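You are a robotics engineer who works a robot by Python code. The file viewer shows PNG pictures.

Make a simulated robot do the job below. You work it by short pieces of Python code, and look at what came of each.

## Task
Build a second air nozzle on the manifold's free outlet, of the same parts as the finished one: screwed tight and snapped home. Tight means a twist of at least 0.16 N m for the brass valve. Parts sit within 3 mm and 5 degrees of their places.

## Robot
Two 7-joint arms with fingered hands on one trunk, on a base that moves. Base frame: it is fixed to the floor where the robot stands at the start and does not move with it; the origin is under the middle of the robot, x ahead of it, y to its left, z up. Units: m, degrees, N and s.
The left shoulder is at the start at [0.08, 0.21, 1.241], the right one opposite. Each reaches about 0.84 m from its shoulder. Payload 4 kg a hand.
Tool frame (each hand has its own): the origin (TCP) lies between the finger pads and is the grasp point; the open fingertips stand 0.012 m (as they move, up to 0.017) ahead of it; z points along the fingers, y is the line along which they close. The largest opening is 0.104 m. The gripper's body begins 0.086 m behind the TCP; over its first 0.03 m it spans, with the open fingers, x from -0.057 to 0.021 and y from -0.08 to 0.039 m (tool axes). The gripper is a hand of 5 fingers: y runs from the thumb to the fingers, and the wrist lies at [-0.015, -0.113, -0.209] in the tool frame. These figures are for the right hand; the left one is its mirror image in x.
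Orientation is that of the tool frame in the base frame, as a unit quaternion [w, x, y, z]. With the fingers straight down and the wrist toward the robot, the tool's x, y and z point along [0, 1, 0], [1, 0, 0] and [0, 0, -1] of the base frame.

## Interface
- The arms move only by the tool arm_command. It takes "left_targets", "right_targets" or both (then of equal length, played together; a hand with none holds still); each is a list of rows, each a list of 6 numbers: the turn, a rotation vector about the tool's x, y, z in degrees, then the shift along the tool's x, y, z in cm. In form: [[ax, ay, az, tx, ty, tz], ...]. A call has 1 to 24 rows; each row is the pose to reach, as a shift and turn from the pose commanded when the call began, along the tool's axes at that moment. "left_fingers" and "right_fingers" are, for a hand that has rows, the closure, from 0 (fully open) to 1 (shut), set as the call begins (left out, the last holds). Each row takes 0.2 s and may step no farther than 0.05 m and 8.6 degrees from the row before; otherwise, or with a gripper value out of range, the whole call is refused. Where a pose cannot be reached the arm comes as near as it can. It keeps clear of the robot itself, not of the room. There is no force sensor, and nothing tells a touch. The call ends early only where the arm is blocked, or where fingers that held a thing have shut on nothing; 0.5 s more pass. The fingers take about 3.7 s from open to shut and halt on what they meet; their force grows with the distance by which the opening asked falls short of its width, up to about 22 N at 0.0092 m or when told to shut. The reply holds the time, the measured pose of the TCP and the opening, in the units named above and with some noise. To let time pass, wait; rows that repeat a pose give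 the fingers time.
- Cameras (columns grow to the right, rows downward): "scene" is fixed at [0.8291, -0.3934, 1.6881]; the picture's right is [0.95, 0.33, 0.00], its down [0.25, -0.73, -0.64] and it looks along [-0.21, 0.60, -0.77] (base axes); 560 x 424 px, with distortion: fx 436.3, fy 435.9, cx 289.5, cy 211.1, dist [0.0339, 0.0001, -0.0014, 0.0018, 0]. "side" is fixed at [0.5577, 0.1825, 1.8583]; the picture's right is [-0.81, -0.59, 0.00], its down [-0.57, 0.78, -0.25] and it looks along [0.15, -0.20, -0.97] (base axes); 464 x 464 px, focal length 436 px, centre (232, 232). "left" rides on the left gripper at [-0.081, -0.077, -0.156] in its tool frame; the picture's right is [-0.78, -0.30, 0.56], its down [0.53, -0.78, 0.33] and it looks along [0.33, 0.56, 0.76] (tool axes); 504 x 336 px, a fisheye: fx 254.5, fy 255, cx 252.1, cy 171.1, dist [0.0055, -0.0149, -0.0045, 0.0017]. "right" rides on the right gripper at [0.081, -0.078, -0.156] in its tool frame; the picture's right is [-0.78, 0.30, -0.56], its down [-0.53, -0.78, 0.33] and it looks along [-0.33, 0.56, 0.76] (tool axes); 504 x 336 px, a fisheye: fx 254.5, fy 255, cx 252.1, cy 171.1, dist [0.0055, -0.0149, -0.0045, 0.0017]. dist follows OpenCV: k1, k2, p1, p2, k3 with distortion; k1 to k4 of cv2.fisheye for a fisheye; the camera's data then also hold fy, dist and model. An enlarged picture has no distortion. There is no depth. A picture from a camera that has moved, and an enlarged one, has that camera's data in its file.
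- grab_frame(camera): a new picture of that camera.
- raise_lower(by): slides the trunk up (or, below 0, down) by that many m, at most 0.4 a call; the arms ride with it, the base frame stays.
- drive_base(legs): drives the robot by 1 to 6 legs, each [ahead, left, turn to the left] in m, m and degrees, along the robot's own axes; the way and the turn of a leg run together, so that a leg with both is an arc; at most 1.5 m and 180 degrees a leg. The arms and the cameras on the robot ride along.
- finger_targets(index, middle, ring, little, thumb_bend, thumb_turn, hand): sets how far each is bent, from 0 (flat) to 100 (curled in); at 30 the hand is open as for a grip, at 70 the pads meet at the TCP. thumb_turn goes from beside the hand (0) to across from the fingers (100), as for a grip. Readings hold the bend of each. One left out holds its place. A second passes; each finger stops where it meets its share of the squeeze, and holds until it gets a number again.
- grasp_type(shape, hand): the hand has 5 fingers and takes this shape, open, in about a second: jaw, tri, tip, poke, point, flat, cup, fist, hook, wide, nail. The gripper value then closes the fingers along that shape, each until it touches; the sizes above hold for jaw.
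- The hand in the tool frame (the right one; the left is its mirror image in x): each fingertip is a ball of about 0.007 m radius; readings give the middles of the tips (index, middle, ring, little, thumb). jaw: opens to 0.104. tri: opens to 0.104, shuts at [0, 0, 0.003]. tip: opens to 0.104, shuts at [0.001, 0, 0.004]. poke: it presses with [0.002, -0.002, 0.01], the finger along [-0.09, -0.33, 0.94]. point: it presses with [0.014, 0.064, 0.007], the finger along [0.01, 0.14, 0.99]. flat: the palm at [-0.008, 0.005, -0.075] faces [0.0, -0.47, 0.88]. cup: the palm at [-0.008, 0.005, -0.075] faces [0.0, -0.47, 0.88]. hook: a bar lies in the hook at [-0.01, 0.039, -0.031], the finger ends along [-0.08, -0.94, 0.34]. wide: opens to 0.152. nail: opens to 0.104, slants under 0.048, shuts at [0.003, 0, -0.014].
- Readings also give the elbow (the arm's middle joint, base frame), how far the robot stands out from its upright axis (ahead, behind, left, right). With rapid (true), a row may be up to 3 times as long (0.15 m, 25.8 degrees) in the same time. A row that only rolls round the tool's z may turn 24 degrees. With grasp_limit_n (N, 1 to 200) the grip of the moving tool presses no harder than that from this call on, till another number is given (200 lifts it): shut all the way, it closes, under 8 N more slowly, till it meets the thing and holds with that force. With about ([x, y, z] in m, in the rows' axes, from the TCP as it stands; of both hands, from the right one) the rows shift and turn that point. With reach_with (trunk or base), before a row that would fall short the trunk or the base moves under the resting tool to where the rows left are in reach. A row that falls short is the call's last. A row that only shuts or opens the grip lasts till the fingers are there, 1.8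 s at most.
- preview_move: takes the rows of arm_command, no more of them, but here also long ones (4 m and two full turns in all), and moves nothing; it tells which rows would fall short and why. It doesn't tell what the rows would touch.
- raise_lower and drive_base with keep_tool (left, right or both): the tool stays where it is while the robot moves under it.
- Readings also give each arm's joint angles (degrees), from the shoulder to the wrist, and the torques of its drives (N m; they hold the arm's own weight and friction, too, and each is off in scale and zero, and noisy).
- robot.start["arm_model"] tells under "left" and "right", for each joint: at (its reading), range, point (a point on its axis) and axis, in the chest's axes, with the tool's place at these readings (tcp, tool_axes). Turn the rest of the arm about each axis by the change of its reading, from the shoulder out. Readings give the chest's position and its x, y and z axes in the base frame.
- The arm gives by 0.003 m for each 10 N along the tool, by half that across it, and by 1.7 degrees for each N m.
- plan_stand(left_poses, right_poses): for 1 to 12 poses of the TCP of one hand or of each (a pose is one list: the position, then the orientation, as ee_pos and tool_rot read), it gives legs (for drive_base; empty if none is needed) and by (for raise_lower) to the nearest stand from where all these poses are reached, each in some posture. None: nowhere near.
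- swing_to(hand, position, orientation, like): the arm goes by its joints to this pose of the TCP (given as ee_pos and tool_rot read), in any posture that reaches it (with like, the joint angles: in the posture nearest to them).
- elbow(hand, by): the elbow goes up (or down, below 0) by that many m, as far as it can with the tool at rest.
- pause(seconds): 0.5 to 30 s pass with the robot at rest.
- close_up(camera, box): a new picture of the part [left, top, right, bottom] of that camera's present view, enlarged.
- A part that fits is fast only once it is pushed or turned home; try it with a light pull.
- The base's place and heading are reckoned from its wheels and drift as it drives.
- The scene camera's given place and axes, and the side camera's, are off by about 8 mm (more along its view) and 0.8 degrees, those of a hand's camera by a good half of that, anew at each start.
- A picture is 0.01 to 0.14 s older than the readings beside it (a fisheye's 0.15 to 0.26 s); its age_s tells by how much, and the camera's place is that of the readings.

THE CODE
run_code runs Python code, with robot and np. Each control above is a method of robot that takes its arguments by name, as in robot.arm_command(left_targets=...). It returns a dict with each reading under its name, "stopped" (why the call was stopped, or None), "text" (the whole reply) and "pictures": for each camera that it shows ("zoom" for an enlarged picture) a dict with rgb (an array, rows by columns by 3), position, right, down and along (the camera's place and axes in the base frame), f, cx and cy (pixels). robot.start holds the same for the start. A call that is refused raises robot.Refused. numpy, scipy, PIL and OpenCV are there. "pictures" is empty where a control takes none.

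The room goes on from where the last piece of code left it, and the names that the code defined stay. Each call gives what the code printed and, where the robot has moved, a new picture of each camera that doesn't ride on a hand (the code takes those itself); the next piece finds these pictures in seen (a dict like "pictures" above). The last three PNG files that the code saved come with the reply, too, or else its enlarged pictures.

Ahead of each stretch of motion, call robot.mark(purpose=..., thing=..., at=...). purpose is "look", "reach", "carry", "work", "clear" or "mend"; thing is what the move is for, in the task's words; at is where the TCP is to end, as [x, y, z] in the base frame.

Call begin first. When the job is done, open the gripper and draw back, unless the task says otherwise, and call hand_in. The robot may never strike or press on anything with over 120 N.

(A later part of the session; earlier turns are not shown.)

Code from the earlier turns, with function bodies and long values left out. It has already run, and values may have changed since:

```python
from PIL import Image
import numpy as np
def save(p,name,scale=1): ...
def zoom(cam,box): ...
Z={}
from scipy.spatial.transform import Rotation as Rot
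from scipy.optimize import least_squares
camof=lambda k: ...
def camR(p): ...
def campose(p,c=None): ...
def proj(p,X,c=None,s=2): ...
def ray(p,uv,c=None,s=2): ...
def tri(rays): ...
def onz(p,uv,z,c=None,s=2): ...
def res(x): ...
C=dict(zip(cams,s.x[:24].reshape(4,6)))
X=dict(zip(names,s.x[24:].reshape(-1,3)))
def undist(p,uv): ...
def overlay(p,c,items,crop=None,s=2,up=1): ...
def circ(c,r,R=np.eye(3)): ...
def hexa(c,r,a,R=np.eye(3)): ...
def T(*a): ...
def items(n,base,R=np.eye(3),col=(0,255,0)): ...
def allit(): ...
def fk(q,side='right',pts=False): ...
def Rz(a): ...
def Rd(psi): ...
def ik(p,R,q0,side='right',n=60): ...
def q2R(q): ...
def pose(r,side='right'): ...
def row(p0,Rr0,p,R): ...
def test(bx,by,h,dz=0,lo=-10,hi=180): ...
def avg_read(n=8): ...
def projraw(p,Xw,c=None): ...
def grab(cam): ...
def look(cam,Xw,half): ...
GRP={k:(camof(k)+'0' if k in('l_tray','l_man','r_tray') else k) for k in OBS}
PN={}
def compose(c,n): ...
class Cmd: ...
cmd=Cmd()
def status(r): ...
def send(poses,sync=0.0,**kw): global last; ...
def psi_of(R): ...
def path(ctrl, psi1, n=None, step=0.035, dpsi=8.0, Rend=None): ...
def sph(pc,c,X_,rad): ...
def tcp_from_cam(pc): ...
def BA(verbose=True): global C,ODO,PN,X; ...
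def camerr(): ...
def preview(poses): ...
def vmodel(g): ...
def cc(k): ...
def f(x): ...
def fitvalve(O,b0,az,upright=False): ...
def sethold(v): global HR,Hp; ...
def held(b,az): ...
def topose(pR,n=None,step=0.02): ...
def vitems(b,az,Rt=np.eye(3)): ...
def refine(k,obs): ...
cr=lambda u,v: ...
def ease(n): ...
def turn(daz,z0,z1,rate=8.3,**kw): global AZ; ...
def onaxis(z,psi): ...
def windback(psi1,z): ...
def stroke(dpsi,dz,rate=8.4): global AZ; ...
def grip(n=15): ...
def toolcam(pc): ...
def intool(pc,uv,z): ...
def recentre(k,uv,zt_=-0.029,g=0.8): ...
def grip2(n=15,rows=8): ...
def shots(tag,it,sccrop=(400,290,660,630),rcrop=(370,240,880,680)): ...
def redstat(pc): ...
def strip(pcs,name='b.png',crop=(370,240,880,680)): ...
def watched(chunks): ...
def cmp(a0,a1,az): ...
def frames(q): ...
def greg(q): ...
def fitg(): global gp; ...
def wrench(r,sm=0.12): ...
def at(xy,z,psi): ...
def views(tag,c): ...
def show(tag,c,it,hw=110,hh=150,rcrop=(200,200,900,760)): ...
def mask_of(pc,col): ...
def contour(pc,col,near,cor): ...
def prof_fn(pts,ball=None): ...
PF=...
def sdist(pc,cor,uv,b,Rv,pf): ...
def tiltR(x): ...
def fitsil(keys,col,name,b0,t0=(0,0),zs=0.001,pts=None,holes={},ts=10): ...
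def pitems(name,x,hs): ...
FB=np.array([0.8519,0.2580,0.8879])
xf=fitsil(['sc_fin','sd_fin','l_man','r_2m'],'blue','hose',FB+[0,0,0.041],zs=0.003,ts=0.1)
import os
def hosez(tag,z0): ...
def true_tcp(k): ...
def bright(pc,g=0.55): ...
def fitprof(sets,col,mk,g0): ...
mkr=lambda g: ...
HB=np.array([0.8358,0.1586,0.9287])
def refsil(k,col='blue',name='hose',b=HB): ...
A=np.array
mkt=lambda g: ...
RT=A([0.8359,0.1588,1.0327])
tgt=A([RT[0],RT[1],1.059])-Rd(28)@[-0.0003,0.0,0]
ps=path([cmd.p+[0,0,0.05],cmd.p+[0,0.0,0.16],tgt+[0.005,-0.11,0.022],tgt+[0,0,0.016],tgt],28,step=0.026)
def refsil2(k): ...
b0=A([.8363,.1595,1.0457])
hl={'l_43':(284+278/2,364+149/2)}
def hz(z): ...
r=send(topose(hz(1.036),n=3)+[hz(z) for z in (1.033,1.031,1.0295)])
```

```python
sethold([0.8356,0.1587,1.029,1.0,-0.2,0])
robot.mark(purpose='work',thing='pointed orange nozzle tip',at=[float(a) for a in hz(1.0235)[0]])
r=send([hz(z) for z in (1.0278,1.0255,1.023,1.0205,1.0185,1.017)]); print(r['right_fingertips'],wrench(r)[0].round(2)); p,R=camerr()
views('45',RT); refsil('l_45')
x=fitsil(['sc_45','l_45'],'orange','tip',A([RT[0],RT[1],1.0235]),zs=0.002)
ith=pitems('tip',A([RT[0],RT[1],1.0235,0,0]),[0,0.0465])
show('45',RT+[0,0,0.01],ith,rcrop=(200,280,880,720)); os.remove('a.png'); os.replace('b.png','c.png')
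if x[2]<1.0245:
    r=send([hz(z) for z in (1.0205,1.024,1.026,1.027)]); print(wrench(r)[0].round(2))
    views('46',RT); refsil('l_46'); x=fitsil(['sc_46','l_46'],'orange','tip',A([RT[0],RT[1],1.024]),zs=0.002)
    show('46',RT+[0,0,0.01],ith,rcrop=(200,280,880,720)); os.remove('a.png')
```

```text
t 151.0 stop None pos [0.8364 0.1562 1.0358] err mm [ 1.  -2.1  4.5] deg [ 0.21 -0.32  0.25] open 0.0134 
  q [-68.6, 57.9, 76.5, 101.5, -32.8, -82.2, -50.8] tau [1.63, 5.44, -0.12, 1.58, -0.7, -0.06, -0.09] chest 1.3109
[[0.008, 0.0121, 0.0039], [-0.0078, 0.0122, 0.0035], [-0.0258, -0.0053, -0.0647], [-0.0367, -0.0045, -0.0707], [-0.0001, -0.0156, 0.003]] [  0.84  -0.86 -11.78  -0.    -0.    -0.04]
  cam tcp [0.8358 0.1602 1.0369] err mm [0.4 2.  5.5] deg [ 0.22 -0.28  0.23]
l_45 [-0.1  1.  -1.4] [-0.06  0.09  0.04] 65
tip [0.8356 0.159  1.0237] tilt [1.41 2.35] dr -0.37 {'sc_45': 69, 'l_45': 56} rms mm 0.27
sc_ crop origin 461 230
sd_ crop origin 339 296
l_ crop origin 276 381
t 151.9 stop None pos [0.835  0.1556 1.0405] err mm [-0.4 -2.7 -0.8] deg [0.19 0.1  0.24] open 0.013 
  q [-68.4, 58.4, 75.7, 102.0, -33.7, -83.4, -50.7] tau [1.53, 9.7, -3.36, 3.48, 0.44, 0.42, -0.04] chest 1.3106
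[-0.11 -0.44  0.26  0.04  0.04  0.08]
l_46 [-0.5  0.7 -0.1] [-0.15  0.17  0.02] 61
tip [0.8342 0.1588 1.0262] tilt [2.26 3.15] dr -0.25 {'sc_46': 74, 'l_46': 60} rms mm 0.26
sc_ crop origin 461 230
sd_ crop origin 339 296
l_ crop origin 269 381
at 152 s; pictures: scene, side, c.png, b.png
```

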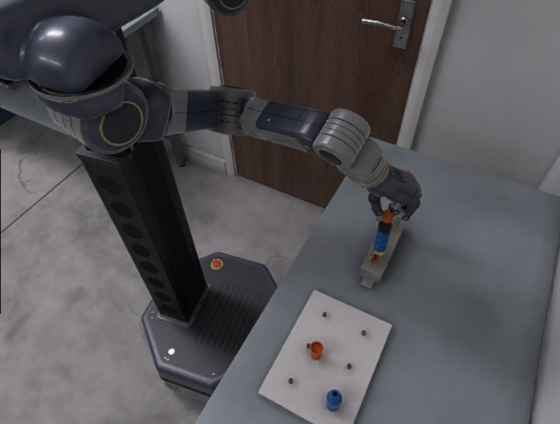

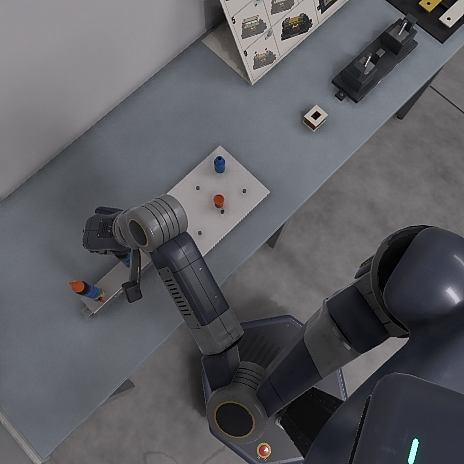

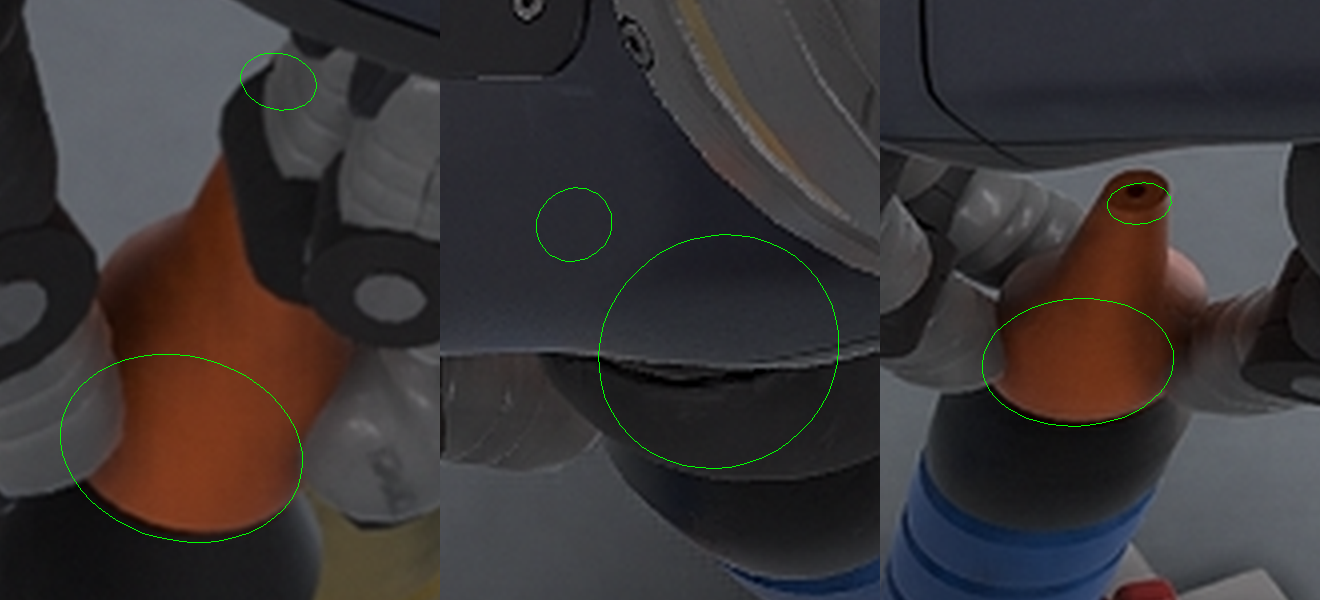

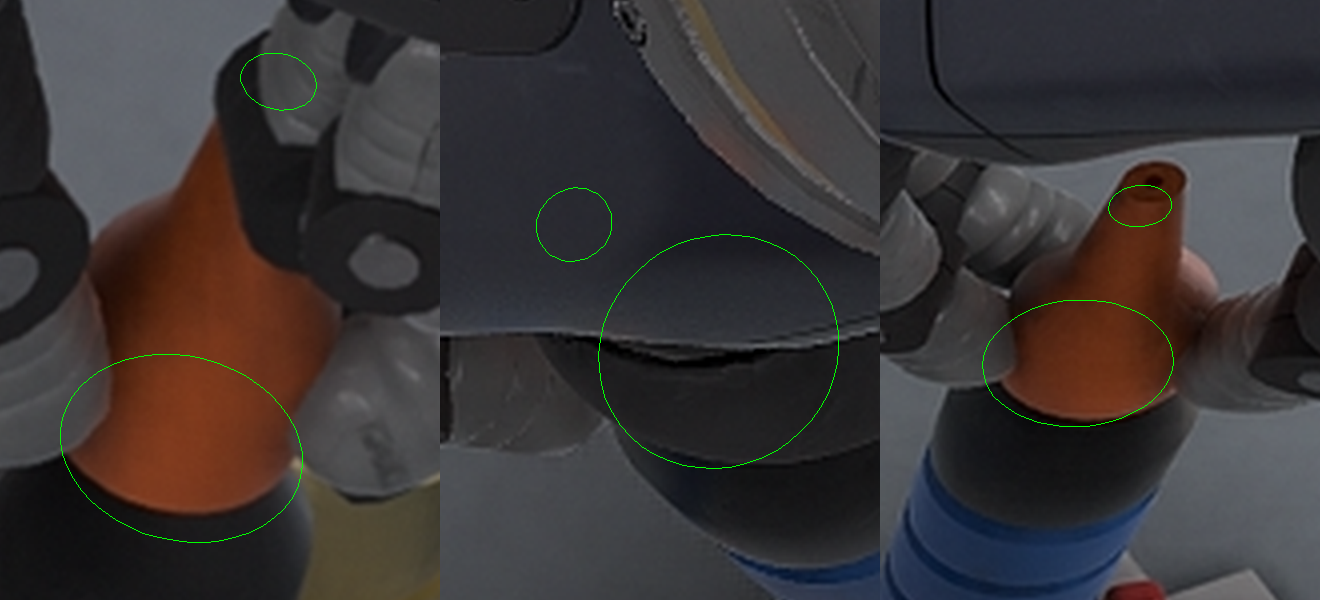

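```python
it=pitems('tip',A([RT[0],RT[1],1.0235,0,0]),[0])+pitems('red',A([RT[0],RT[1],0.9932,0,0]),[0])+pitems('hose',A([*HB,0,0]),[0])
Image.fromarray(np.hstack([A(overlay(bright(Z[k]),C['scene'],it,crop=(390,330,650,840),up=2)) for k in('sc_44','sc_45','sc_46')])).save('a.png')
Image.fromarray(np.vstack([A(overlay(bright(Z[k]),None,[],crop=(80,320,900,740))) for k in('r_44','r_45','r_46')])).save('b.png')
```

```text
at 152 s; pictures: a.png, b.png
```

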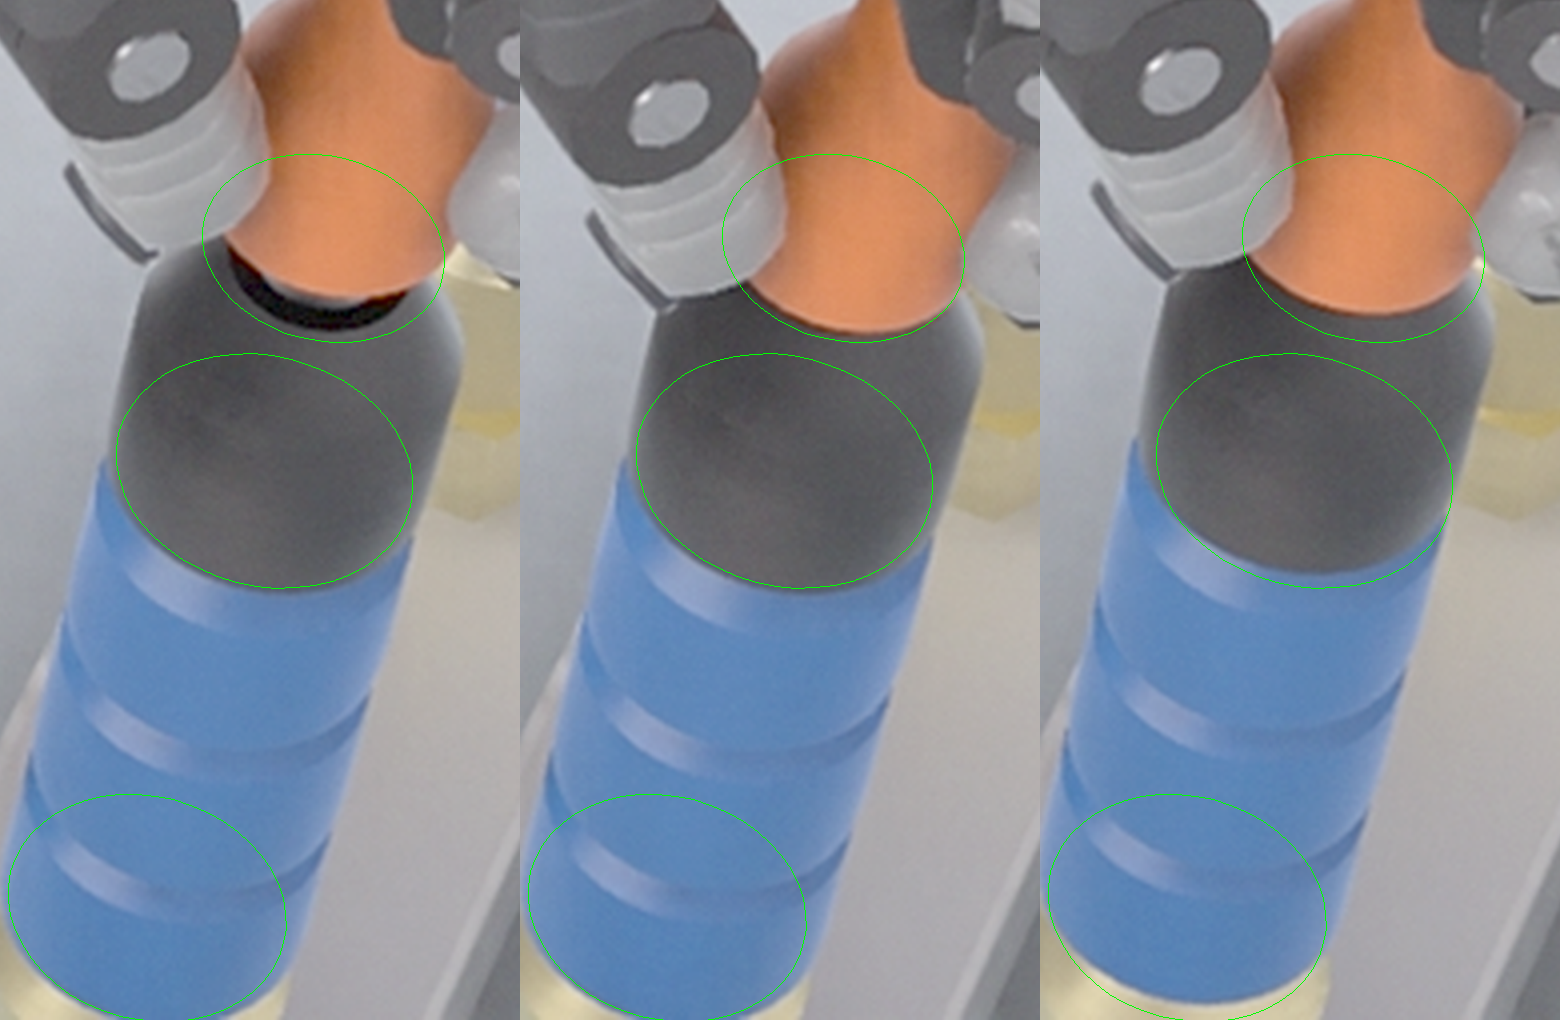

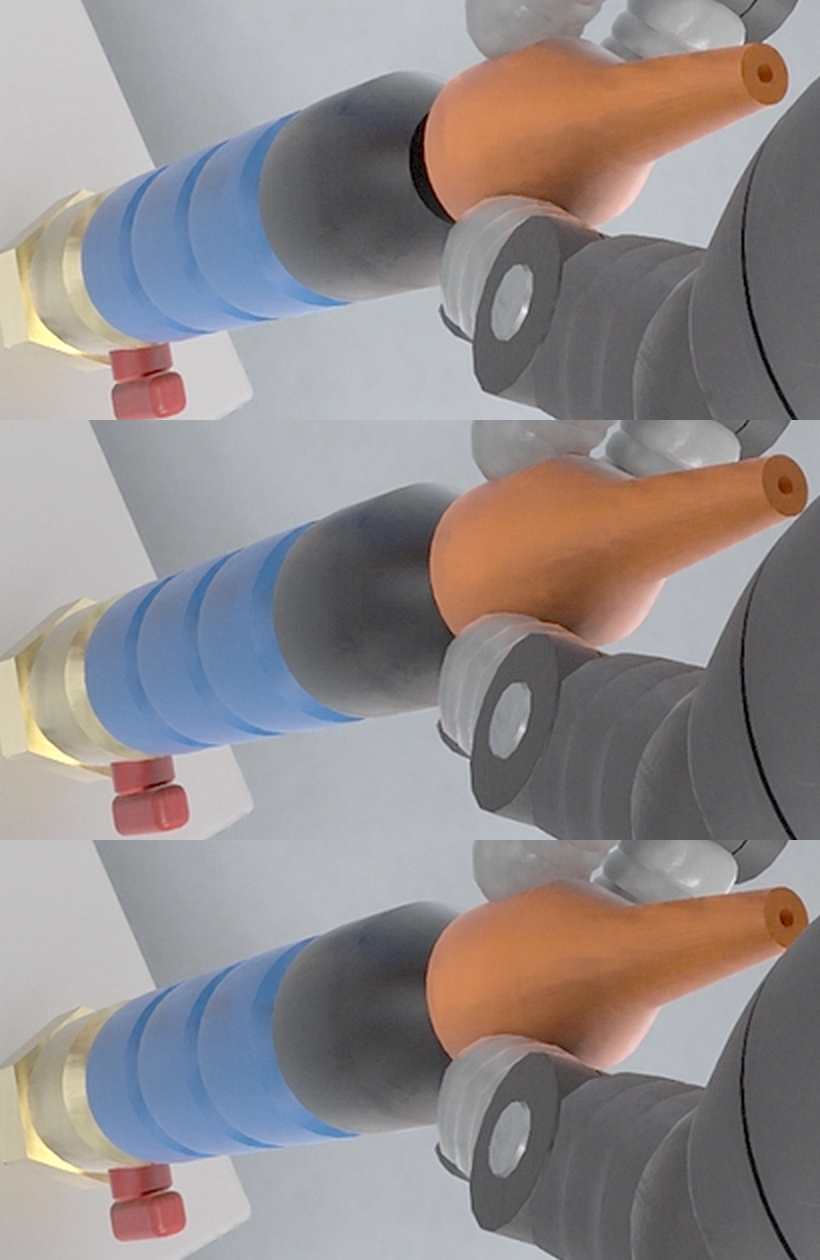

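```python
robot.mark(purpose='mend',thing='blue three-link hose',at=[float(a) for a in cmd.p+[0,0,0.017]])
r=send([(cmd.p+[0,0,d],cmd.R) for d in (0.003,0.008,0.014,0.017)]); print(r['right_fingertips'],wrench(r)[0].round(2)); p,R=camerr()
def stackviews(tag,dz):
    c=A([RT[0],RT[1],0.985+dz]); views(tag,c)
    Z['scu_'+tag]=look('scene',c+[0,0,0.04],47)
camof=lambda k:{'sc':'scene','scu':'scene','sd':'side','l':'left','r':'right'}[k.split('_')[0]]
stackviews('47',0.01)
x=fitsil(['sc_47','sd_47'],'blue','hose',HB+[0,0,0.02],zs=0.002)
it=pitems('hose',x,[0,0.0575])+[(X['V'+n],(255,0,0)) for n in('c3b','c4b','c5b','c4t','c5t')]
show('47',A([RT[0],RT[1],0.97]),it,hw=130,hh=190,rcrop=(0,300,920,800))
```

```text
t 153.1 stop None pos [0.8352 0.1563 1.0579] err mm [-0.2 -2.  -0.4] deg [0.19 0.1  0.24] open 0.013 
  q [-67.6, 61.0, 74.0, 102.4, -36.1, -85.3, -51.2] tau [1.08, 9.29, -3.47, 3.18, 0.58, 0.52, 0.04] chest 1.3107
[[0.0078, 0.0124, 0.0035], [-0.0078, 0.0122, 0.0035], [-0.0258, -0.0053, -0.0647], [-0.0367, -0.0045, -0.0707], [-0.0001, -0.0156, 0.003]] [ 0.41  0.34 -0.44  0.02 -0.01 -0.02]
  cam tcp [0.8353 0.157  1.059 ] err mm [-0.1 -1.2  0.7] deg [0.07 0.1  0.24]
hose [0.8347 0.1557 0.9511] tilt [-0.73  0.22] dr 0.08 {'sc_47': 156, 'sd_47': 37} rms mm 0.23
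sc_ crop origin 405 321
sd_ crop origin 363 299
l_ crop origin 239 385
at 153 s; pictures: scene, side, b.png, a.png
```

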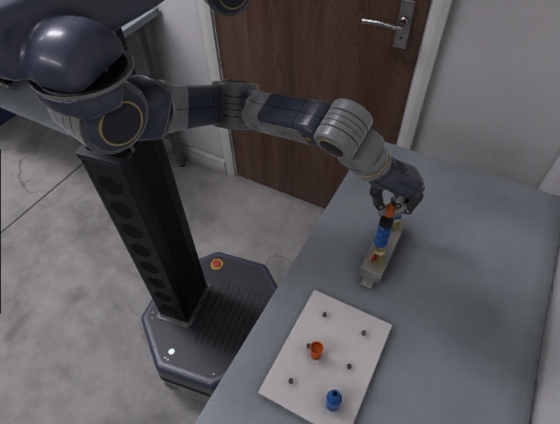

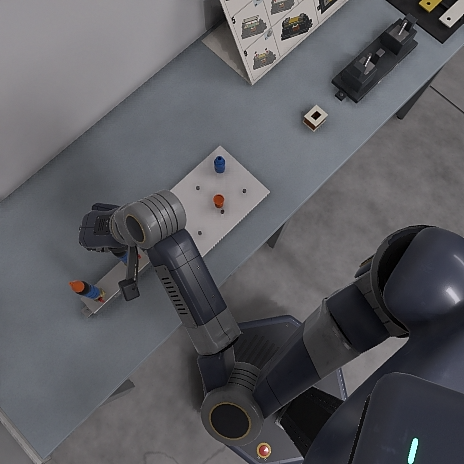

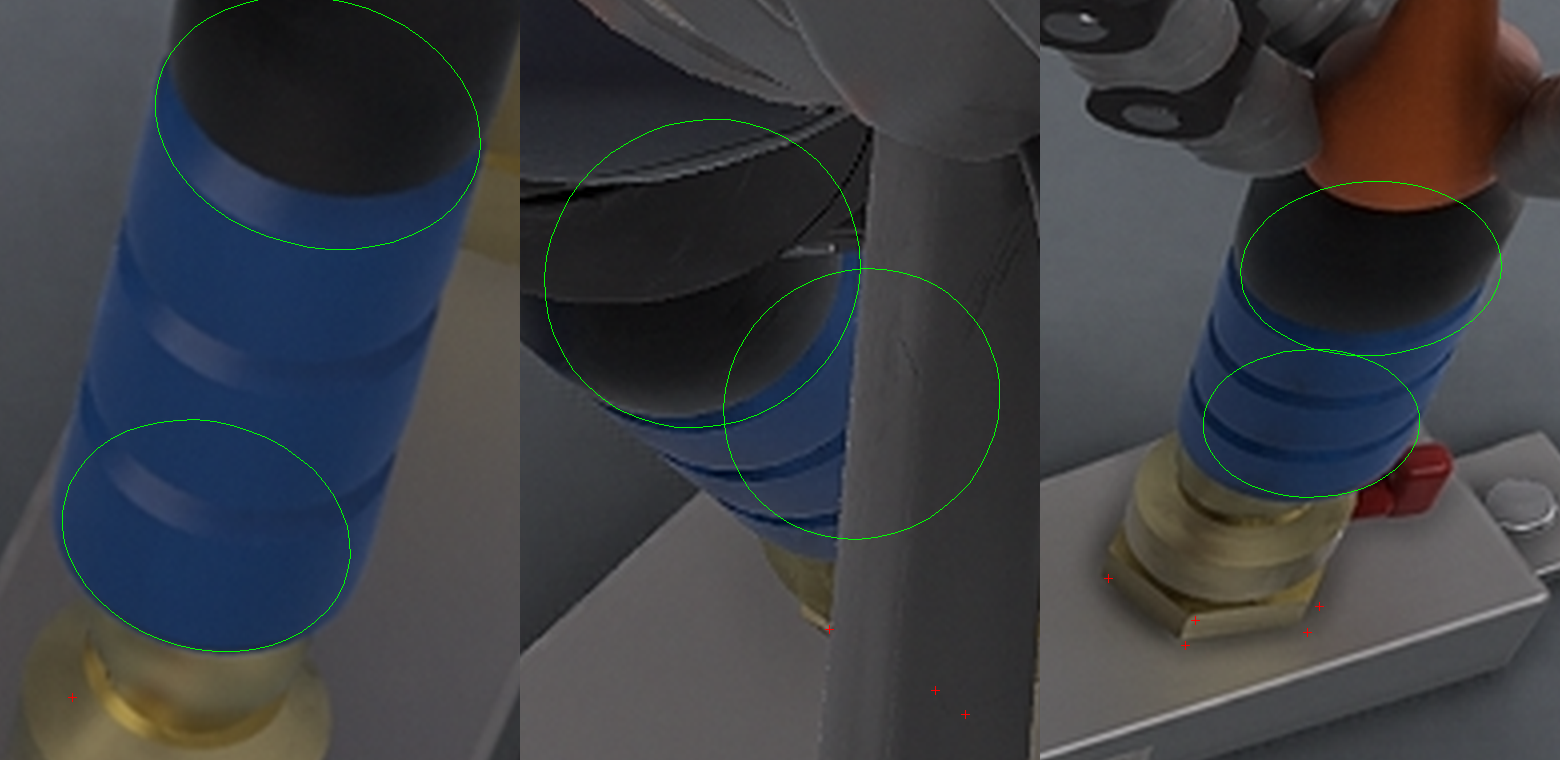

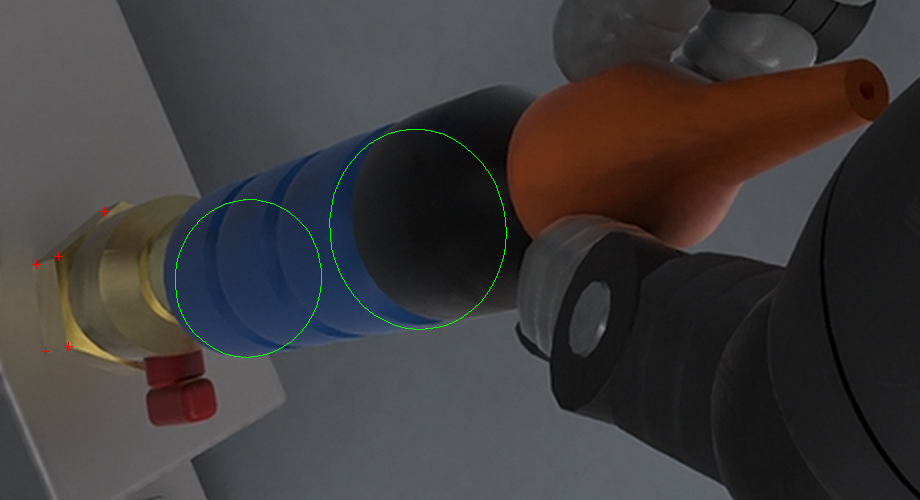

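```python
refine('r_47',dict(Vc4b=(36,564),Vc4t=(59,555),Vc5b=(46,651),Vc5t=(69,647),Vc3t=(121,501)))
refine('l_47',dict(Vc4b=(309,704.5),Vc5b=(371.5,698.5),Vc3b=(270,671.5),mNR=(239+503/2,385+596/2)))
xh=fitsil(['sc_47','sd_47','r_47','l_47'],'blue','hose',HB+[-0.001,-0.001,0.02],zs=0.001)
xt=fitsil(['scu_47','r_47','l_47','sd_47'],'orange','tip',A([.835,.158,1.044]),zs=0.002,holes={'r_47':(867,390)})
print(tiltR(xh[3:5]).T@(xt[:3]-xh[:3]))
print('finished'); xtf=fitsil(['sc_fin','sd_fin','l_man'],'orange','tip',FB+[0,0,0.1355],zs=0.002); print(xtf[:3]-xf[:3])
it=pitems('hose',xh,[0])+pitems('tip',xt,[0,0.0465])+[(circ(xh[:3]+tiltR(xh[3:5])@[0,0,0.1413],0.003),(255,0,255))]
show('47',A([RT[0],RT[1],1.055]),it,hw=110,hh=150,rcrop=(0,300,920,800))
```

```text
r_47 [ 0.3  0.  -0.3] [-0.02  0.02  0.05] [-0.6  0.2 -1.1  0.9 -0.9 -0.3 -1.  -1.1  3.8  0.4]
l_47 [ 0.2  0.2 -0.5] [-0.    0.05  0.02] [-0.1 -0.1 -1.4 -0.3  0.4 -0.2  1.2  0.6]
hose [0.8347 0.1569 0.9495] tilt [-0.12  0.22] dr 0.06 {'sc_47': 155, 'sd_47': 13, 'r_47': 149, 'l_47': 73} rms mm 0.2
tip [0.8354 0.157  1.0463] tilt [-0.33  2.49] dr -0.0 {'scu_47': 64, 'r_47': 169, 'l_47': 36, 'sd_47': 0} rms mm 0.33
[ 0.0004 -0.0002  0.0968]
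finished
tip [0.8516 0.2576 1.0217] tilt [-2.36  0.55] dr 0.06 {'sc_fin': 138, 'sd_fin': 85, 'l_man': 33} rms mm 0.26
[-0.0002 -0.0001  0.093 ]
sc_ crop origin 510 42
sd_ crop origin 260 231
l_ crop origin 307 291
at 153 s; pictures: b.png, a.png
```

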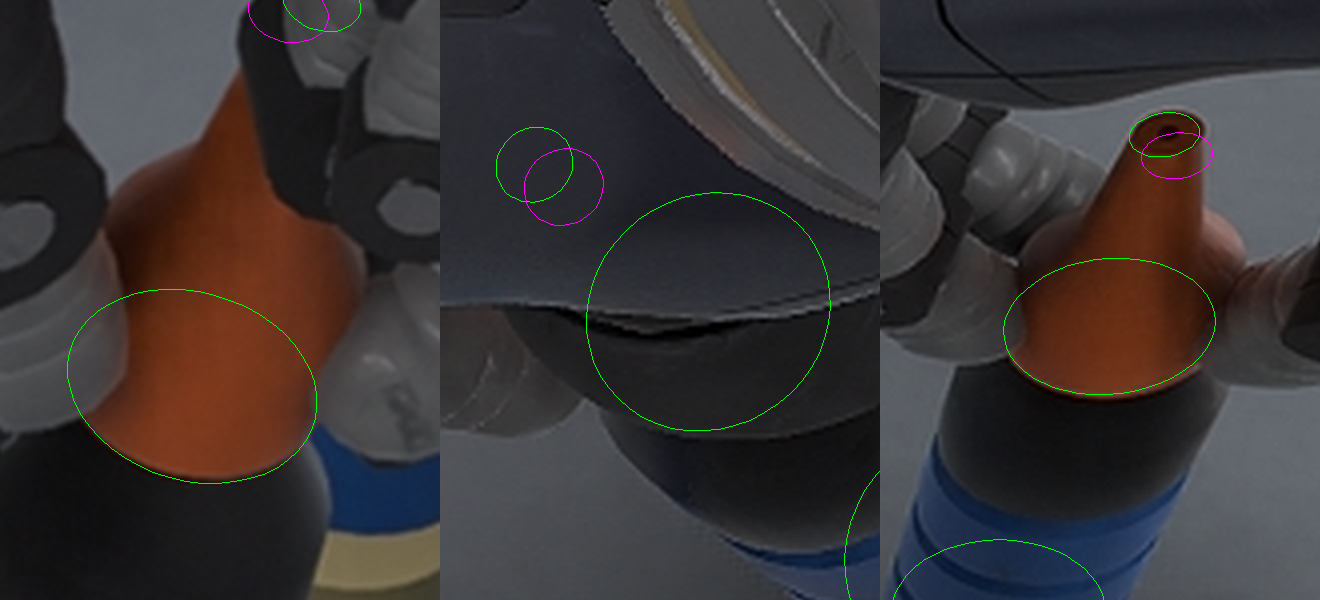

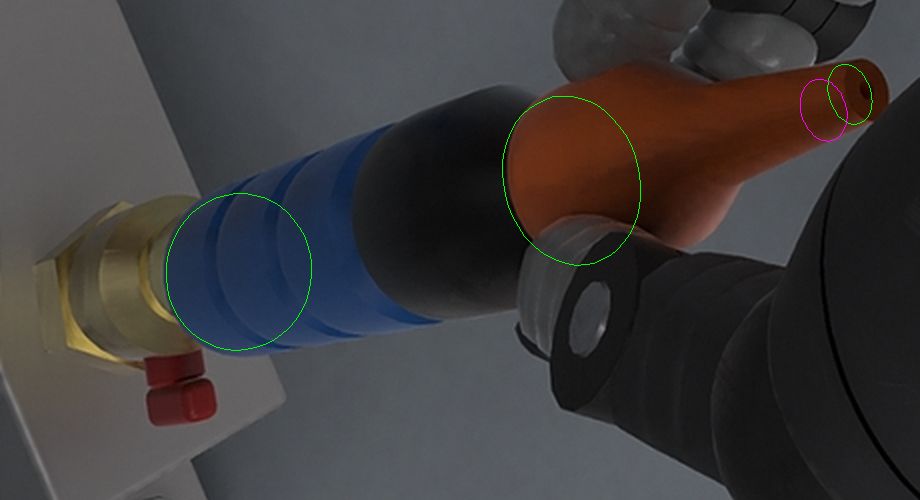

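```python
sethold([*xh[:3],-0.15,0.0,0])
def hz(z): return held([0.8359,0.1587,z],0)
robot.mark(purpose='mend',thing='blue three-link hose',at=[float(a) for a in hz(0.9287)[0]])
r=send([hz(z) for z in (0.948,0.9455,0.942,0.9385,0.9365)],right_fingers=1.0,grasp_limit_n=22); print(r['right_fingertips'],wrench(r)[0].round(2)); p,R=camerr()
def measure(tag,zh,zt_):
    global xh,xt
    stackviews(tag,0.0)
    xh=fitsil(['sc_'+tag,'sd_'+tag],'blue','hose',A([*HB[:2],zh]),zs=0.0003)
    refsil('r_'+tag,b=xh[:3]); refsil('l_'+tag,b=xh[:3])
    xt=fitsil(['scu_'+tag,'l_'+tag],'orange','tip',A([*RT[:2],zt_]),zs=0.001)
def scpanel(keys,name='a.png'):
    it=pitems('tip',A([RT[0],RT[1],1.0232,0,0]),[0,0.0465])+pitems('red',A([RT[0],RT[1],0.993,0,0]),[0])+pitems('hose',A([*HB,0,0]),[0])
    ims=[]
    for k in keys:
        u,v=proj(Z[k],[RT[0],RT[1],0.99],C['scene']).astype(int); ims.append(A(overlay(bright(Z[k],0.7),C['scene'],it,crop=(u-150,v-330,u+130,v+290),up=2)))
    im=Image.fromarray(np.hstack(ims)); im.resize((int(im.width*.8),int(im.height*.8)),Image.LANCZOS).save(name)
measure('48',0.9365,1.0333); scpanel(['sc_48'])
```

```text
t 154.5 stop None pos [0.8367 0.1583 1.0446] err mm [ 0.  -1.5 -0.8] deg [-0.    0.25  0.23] open 0.0124 
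  q [-68.1, 59.3, 75.3, 101.5, -34.5, -83.5, -50.6] tau [1.41, 9.5, -3.47, 3.43, 0.52, 0.58, -0.02] chest 1.3107
[[0.0078, 0.0124, 0.0035], [-0.0105, 0.0118, 0.0035], [-0.0258, -0.0053, -0.0647], [-0.0367, -0.0045, -0.0707], [0.0001, -0.0132, 0.0026]] [ 0.63 -0.18 -0.09  0.03  0.01  0.04]
  cam tcp [0.837  0.1592 1.0438] err mm [ 0.4 -0.5 -1.6] deg [-0.1   0.29  0.21]
hose [0.8366 0.1573 0.9374] tilt [-0.25  0.23] dr 0.07 {'sc_48': 149, 'sd_48': 37} rms mm 0.24
r_48 [ 2.7  2.9 -2.6] [0.49 0.02 0.5 ] 149
l_48 [ 0.1  0.1 -2.9] [0.04 0.02 0.  ] 70
tip [0.8363 0.1587 1.0326] tilt [1.35 4.12] dr -0.33 {'scu_48': 63, 'l_48': 63} rms mm 0.27
at 155 s; pictures: scene, side, a.png
```

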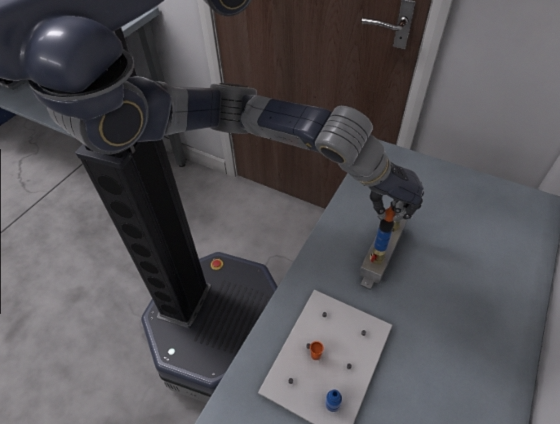

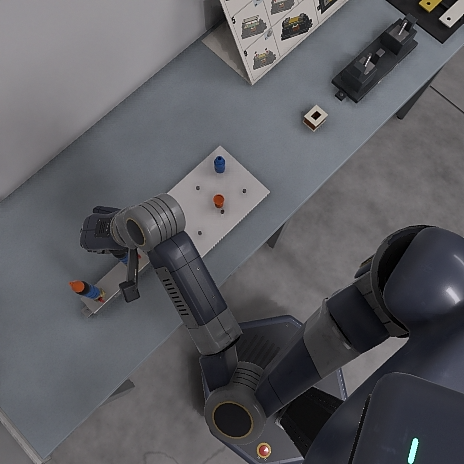

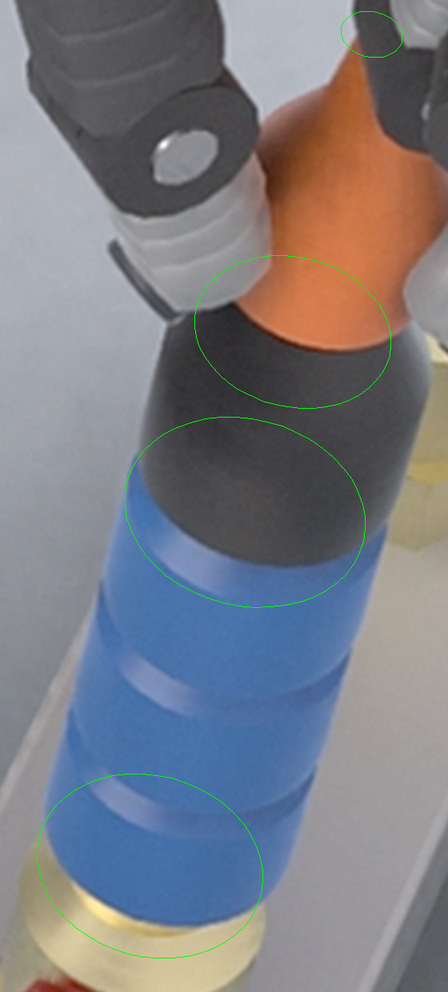

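```python
cmd.p=cmd.p+[0.0007,-0.0004,-0.0003]
r=send([hz(z) for z in (0.935,0.9325,0.930,0.9275,0.925,0.923,0.9212)]); print(r['right_fingertips'],wrench(r)[0].round(2)); p,R=camerr()
measure('49',0.9287,1.0245); scpanel(['sc_49'])
```

```text
t 156.6 stop None pos [0.8388 0.1579 1.0362] err mm [ 2.1 -1.9  6.1] deg [-0.14 -0.2   0.09] open 0.0126 
  q [-68.7, 57.8, 76.3, 101.2, -32.9, -81.9, -50.3] tau [0.47, 5.86, -0.53, 1.7, -0.07, 0.05, -0.03] chest 1.3116
[[0.0072, 0.0121, 0.0025], [-0.0105, 0.0118, 0.0035], [-0.0258, -0.0053, -0.0647], [-0.0367, -0.0045, -0.0707], [-0.0008, -0.0138, 0.0022]] [  1.34   1.   -10.69   0.02  -0.08  -0.03]
  cam tcp [0.8355 0.16   1.0358] err mm [-1.2  0.2  5.7] deg [ 0.04 -0.16  0.13]
hose [0.836  0.1583 0.9293] tilt [0.12 0.05] dr 0.09 {'sc_49': 151, 'sd_49': 39} rms mm 0.24
r_49 [ 2.2  0.8 -1.2] [0.09 0.03 0.08] 150
l_49 [-0.  -0.3 -2.3] [ 0.03  0.09 -0.03] 69
tip [0.8356 0.1592 1.0239] tilt [1.43 3.84] dr -0.41 {'scu_49': 52, 'l_49': 62} rms mm 0.28
at 157 s; pictures: scene, side, a.png
```

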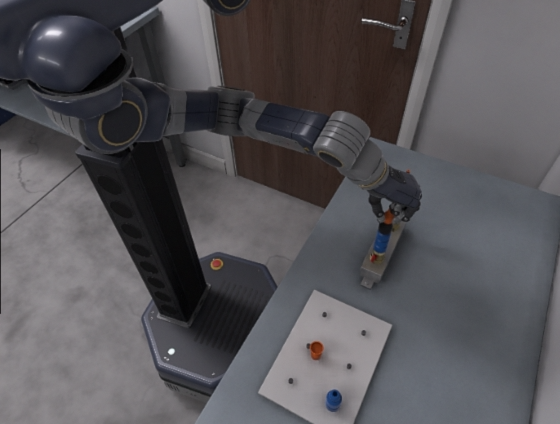

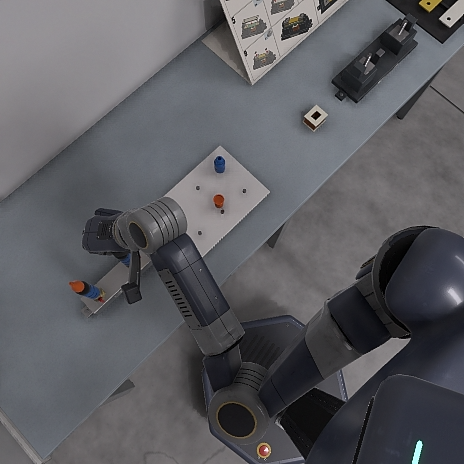

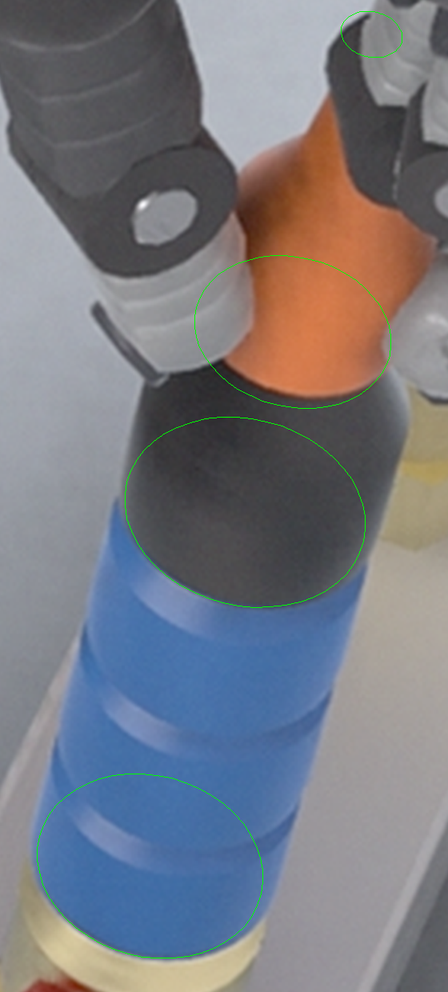

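```python
def rotabout(p,R,c,rv):
    Q=Rot.from_rotvec(rv,degrees=True).as_matrix(); return c+Q@(p-c),Q@R
c=A([RT[0],RT[1],1.028-0.006])
ps=[]
for u in (0.25,0.5,0.75,1.0):
    a,b=rotabout(cmd.p,cmd.R,c,A([-0.3,-2.7,0])*min(1,u*1.4)); ps.append((a+[0,0,-0.0042*u],b))
r=send(ps); print(r['right_fingertips'],wrench(r)[0].round(2)); p,R=camerr()
measure('50',0.9287,1.0235); scpanel(['sc_45','sc_49','sc_50'])
Image.fromarray(np.vstack([A(overlay(bright(Z[k]),None,[],crop=(330,280,930,640))) for k in('r_49','r_50')])).save('b.png')
```

```text
t 157.7 stop None pos [0.8365 0.1579 1.031 ] err mm [ 0.2 -1.9  5.1] deg [ 0.22 -0.09 -0.26] open 0.0123 
  q [-71.2, 55.6, 77.6, 103.0, -30.6, -79.1, -50.3] tau [1.18, 6.0, -0.72, 0.75, 0.0, 0.01, -0.04] chest 1.3116
[[0.0106, 0.0111, 0.0039], [-0.0093, 0.012, 0.0043], [-0.0258, -0.0053, -0.0647], [-0.0367, -0.0045, -0.0707], [-0.0025, -0.0137, 0.0019]] [  3.04   1.63 -11.92   0.04   0.02   0.03]
  cam tcp [0.8346 0.1591 1.0312] err mm [-1.6 -0.7  5.3] deg [ 0.16  0.02 -0.17]
hose [0.8357 0.1589 0.9285] tilt [0.88 0.34] dr 0.09 {'sc_50': 148, 'sd_50': 72} rms mm 0.26
r_50 [ 1.4  0.1 -0.7] [0.12 0.03 0.09] 161
l_50 [-0.  -0.  -1.5] [ 0.01  0.08 -0.01] 68
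tip [0.8353 0.1599 1.0199] tilt [2.5  3.01] dr -0.39 {'scu_50': 51, 'l_50': 48} rms mm 0.31
at 158 s; pictures: scene, side, a.png, b.png
```

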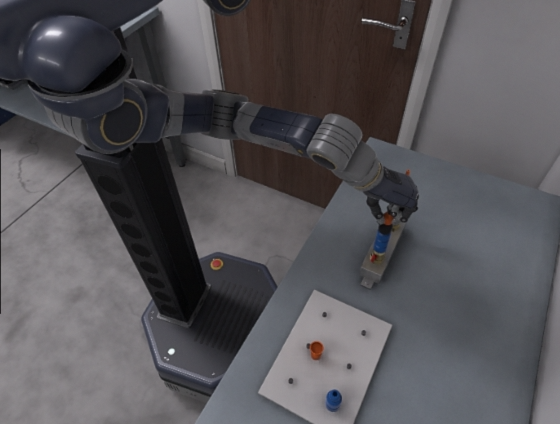

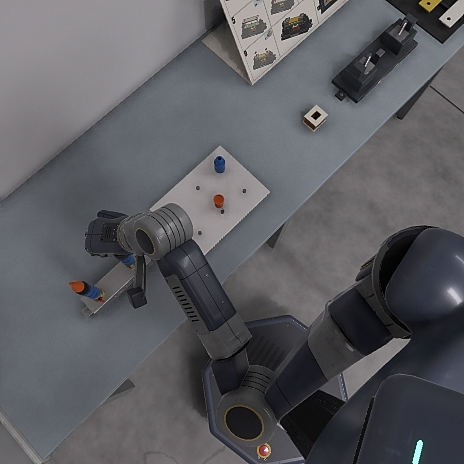

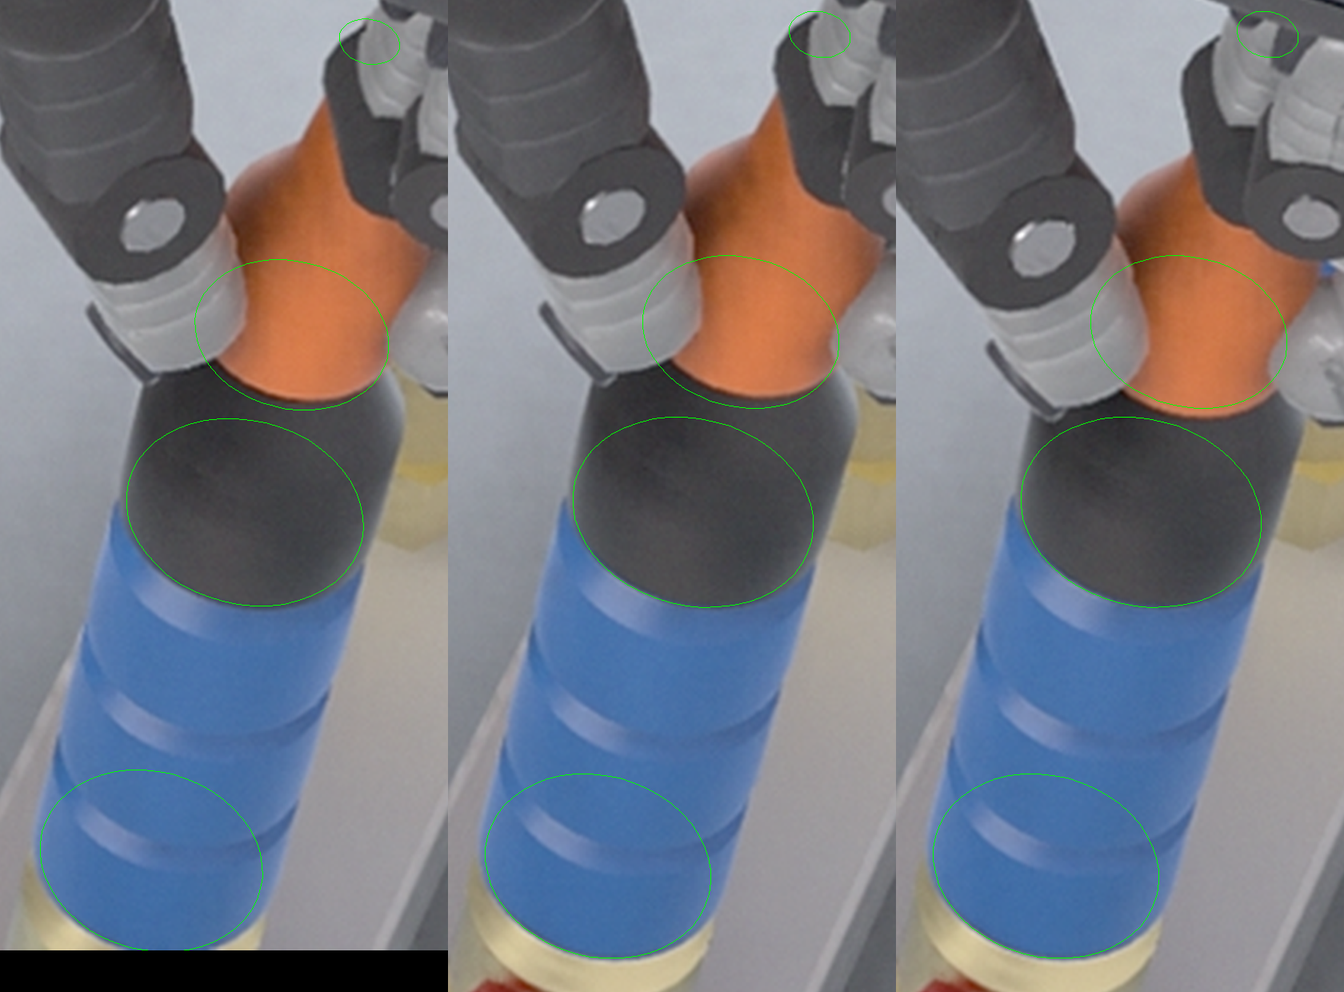

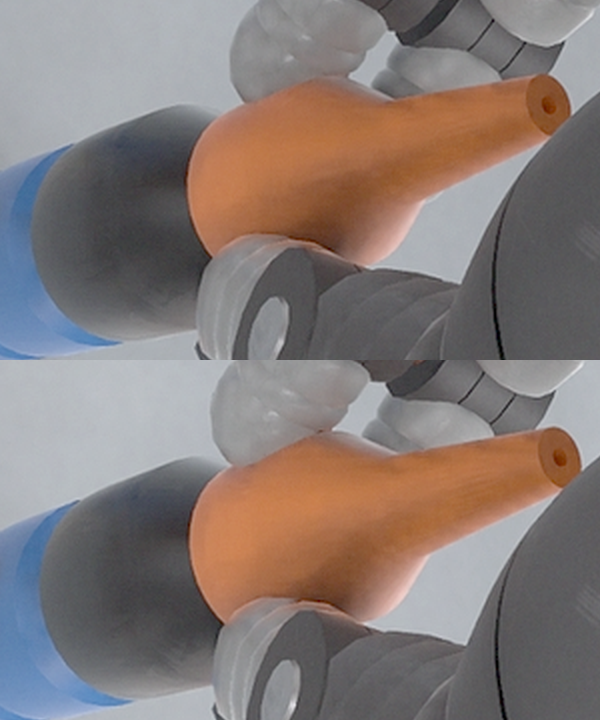

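```python
P50=cmd.p.copy()
r=send([(P50+A([-0.0007,-0.0004,-0.007])*u,cmd.R) for u in (0.25,0.5,0.75,1.0)]); print(r['right_fingertips'],wrench(r)[0].round(2)); p,R=camerr()
def edges(k):
    # height of each part's lower rim, from the colour step on the side that faces the scene camera
    pc=Z[k]; a=pc['rgb'].astype(np.float32); out=[]
    from scipy.ndimage import map_coordinates
    for z0,rr,ch in[(0.9287,0.0123,(-1,0,1)),(0.993,0.0124,(1,0,-1)),(1.0228,0.0099,(1,0,-1))]:
        s_=a@A(ch,np.float32); zs=np.arange(-0.005,0.005,0.0001); an=np.radians(np.linspace(245,300,40)); pr=[]
        for dz in zs:
            uv=proj(pc,np.stack([RT[0]+rr*np.cos(an),RT[1]+rr*np.sin(an),0*an+z0+dz],1),C['scene'],1)-0.5
            pr.append(map_coordinates(s_,[uv[:,1],uv[:,0]],order=1,mode='nearest').mean())
        g_=np.gradient(A(pr)); w=np.clip(g_-0.5*g_.max(),0,None); out.append(1000*(z0+(zs*w).sum()/(w.sum()+1e-9)))
    print(k,np.round(out,2)); return out
stackviews('51',0)
for k in('sc_24','sc_25','sc_26','sc_35','sc_37','sc_45','sc_49','sc_50','sc_51'): edges(k)
scpanel(['sc_50','sc_51'])
```

```text
t 159.0 stop None pos [0.8368 0.1569 1.026 ] err mm [ 1.2 -2.5  7.1] deg [ 0.24 -0.5  -0.15] open 0.0118 
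  q [-71.5, 55.5, 78.8, 102.9, -30.0, -78.0, -51.0] tau [-0.15, 3.86, 1.4, -0.15, -0.62, -1.0, -0.07] chest 1.3111
[[0.0104, 0.0133, 0.0033], [-0.0081, 0.0112, 0.0033], [-0.0258, -0.0053, -0.0647], [-0.0367, -0.0045, -0.0707], [-0.0025, -0.0137, 0.0019]] [ -0.32   1.93 -17.33   0.01  -0.06   0.01]
  cam tcp [0.8365 0.1585 1.0285] err mm [ 1.  -0.9  9.7] deg [ 0.26 -0.47 -0.23]
sc_24 [ 927.82  993.33 1024.49]
sc_25 [ 927.85  993.09 1023.99]
sc_26 [ 927.79  993.52 1025.69]
sc_35 [ 927.9   992.82 1025.06]
sc_37 [ 927.93  992.91 1024.05]
sc_45 [ 927.88  992.44 1024.95]
sc_49 [ 928.17  992.96 1025.37]
sc_50 [ 928.21  993.08 1021.95]
sc_51 [ 928.22  993.17 1021.78]
at 159 s; pictures: scene, side, a.png
```

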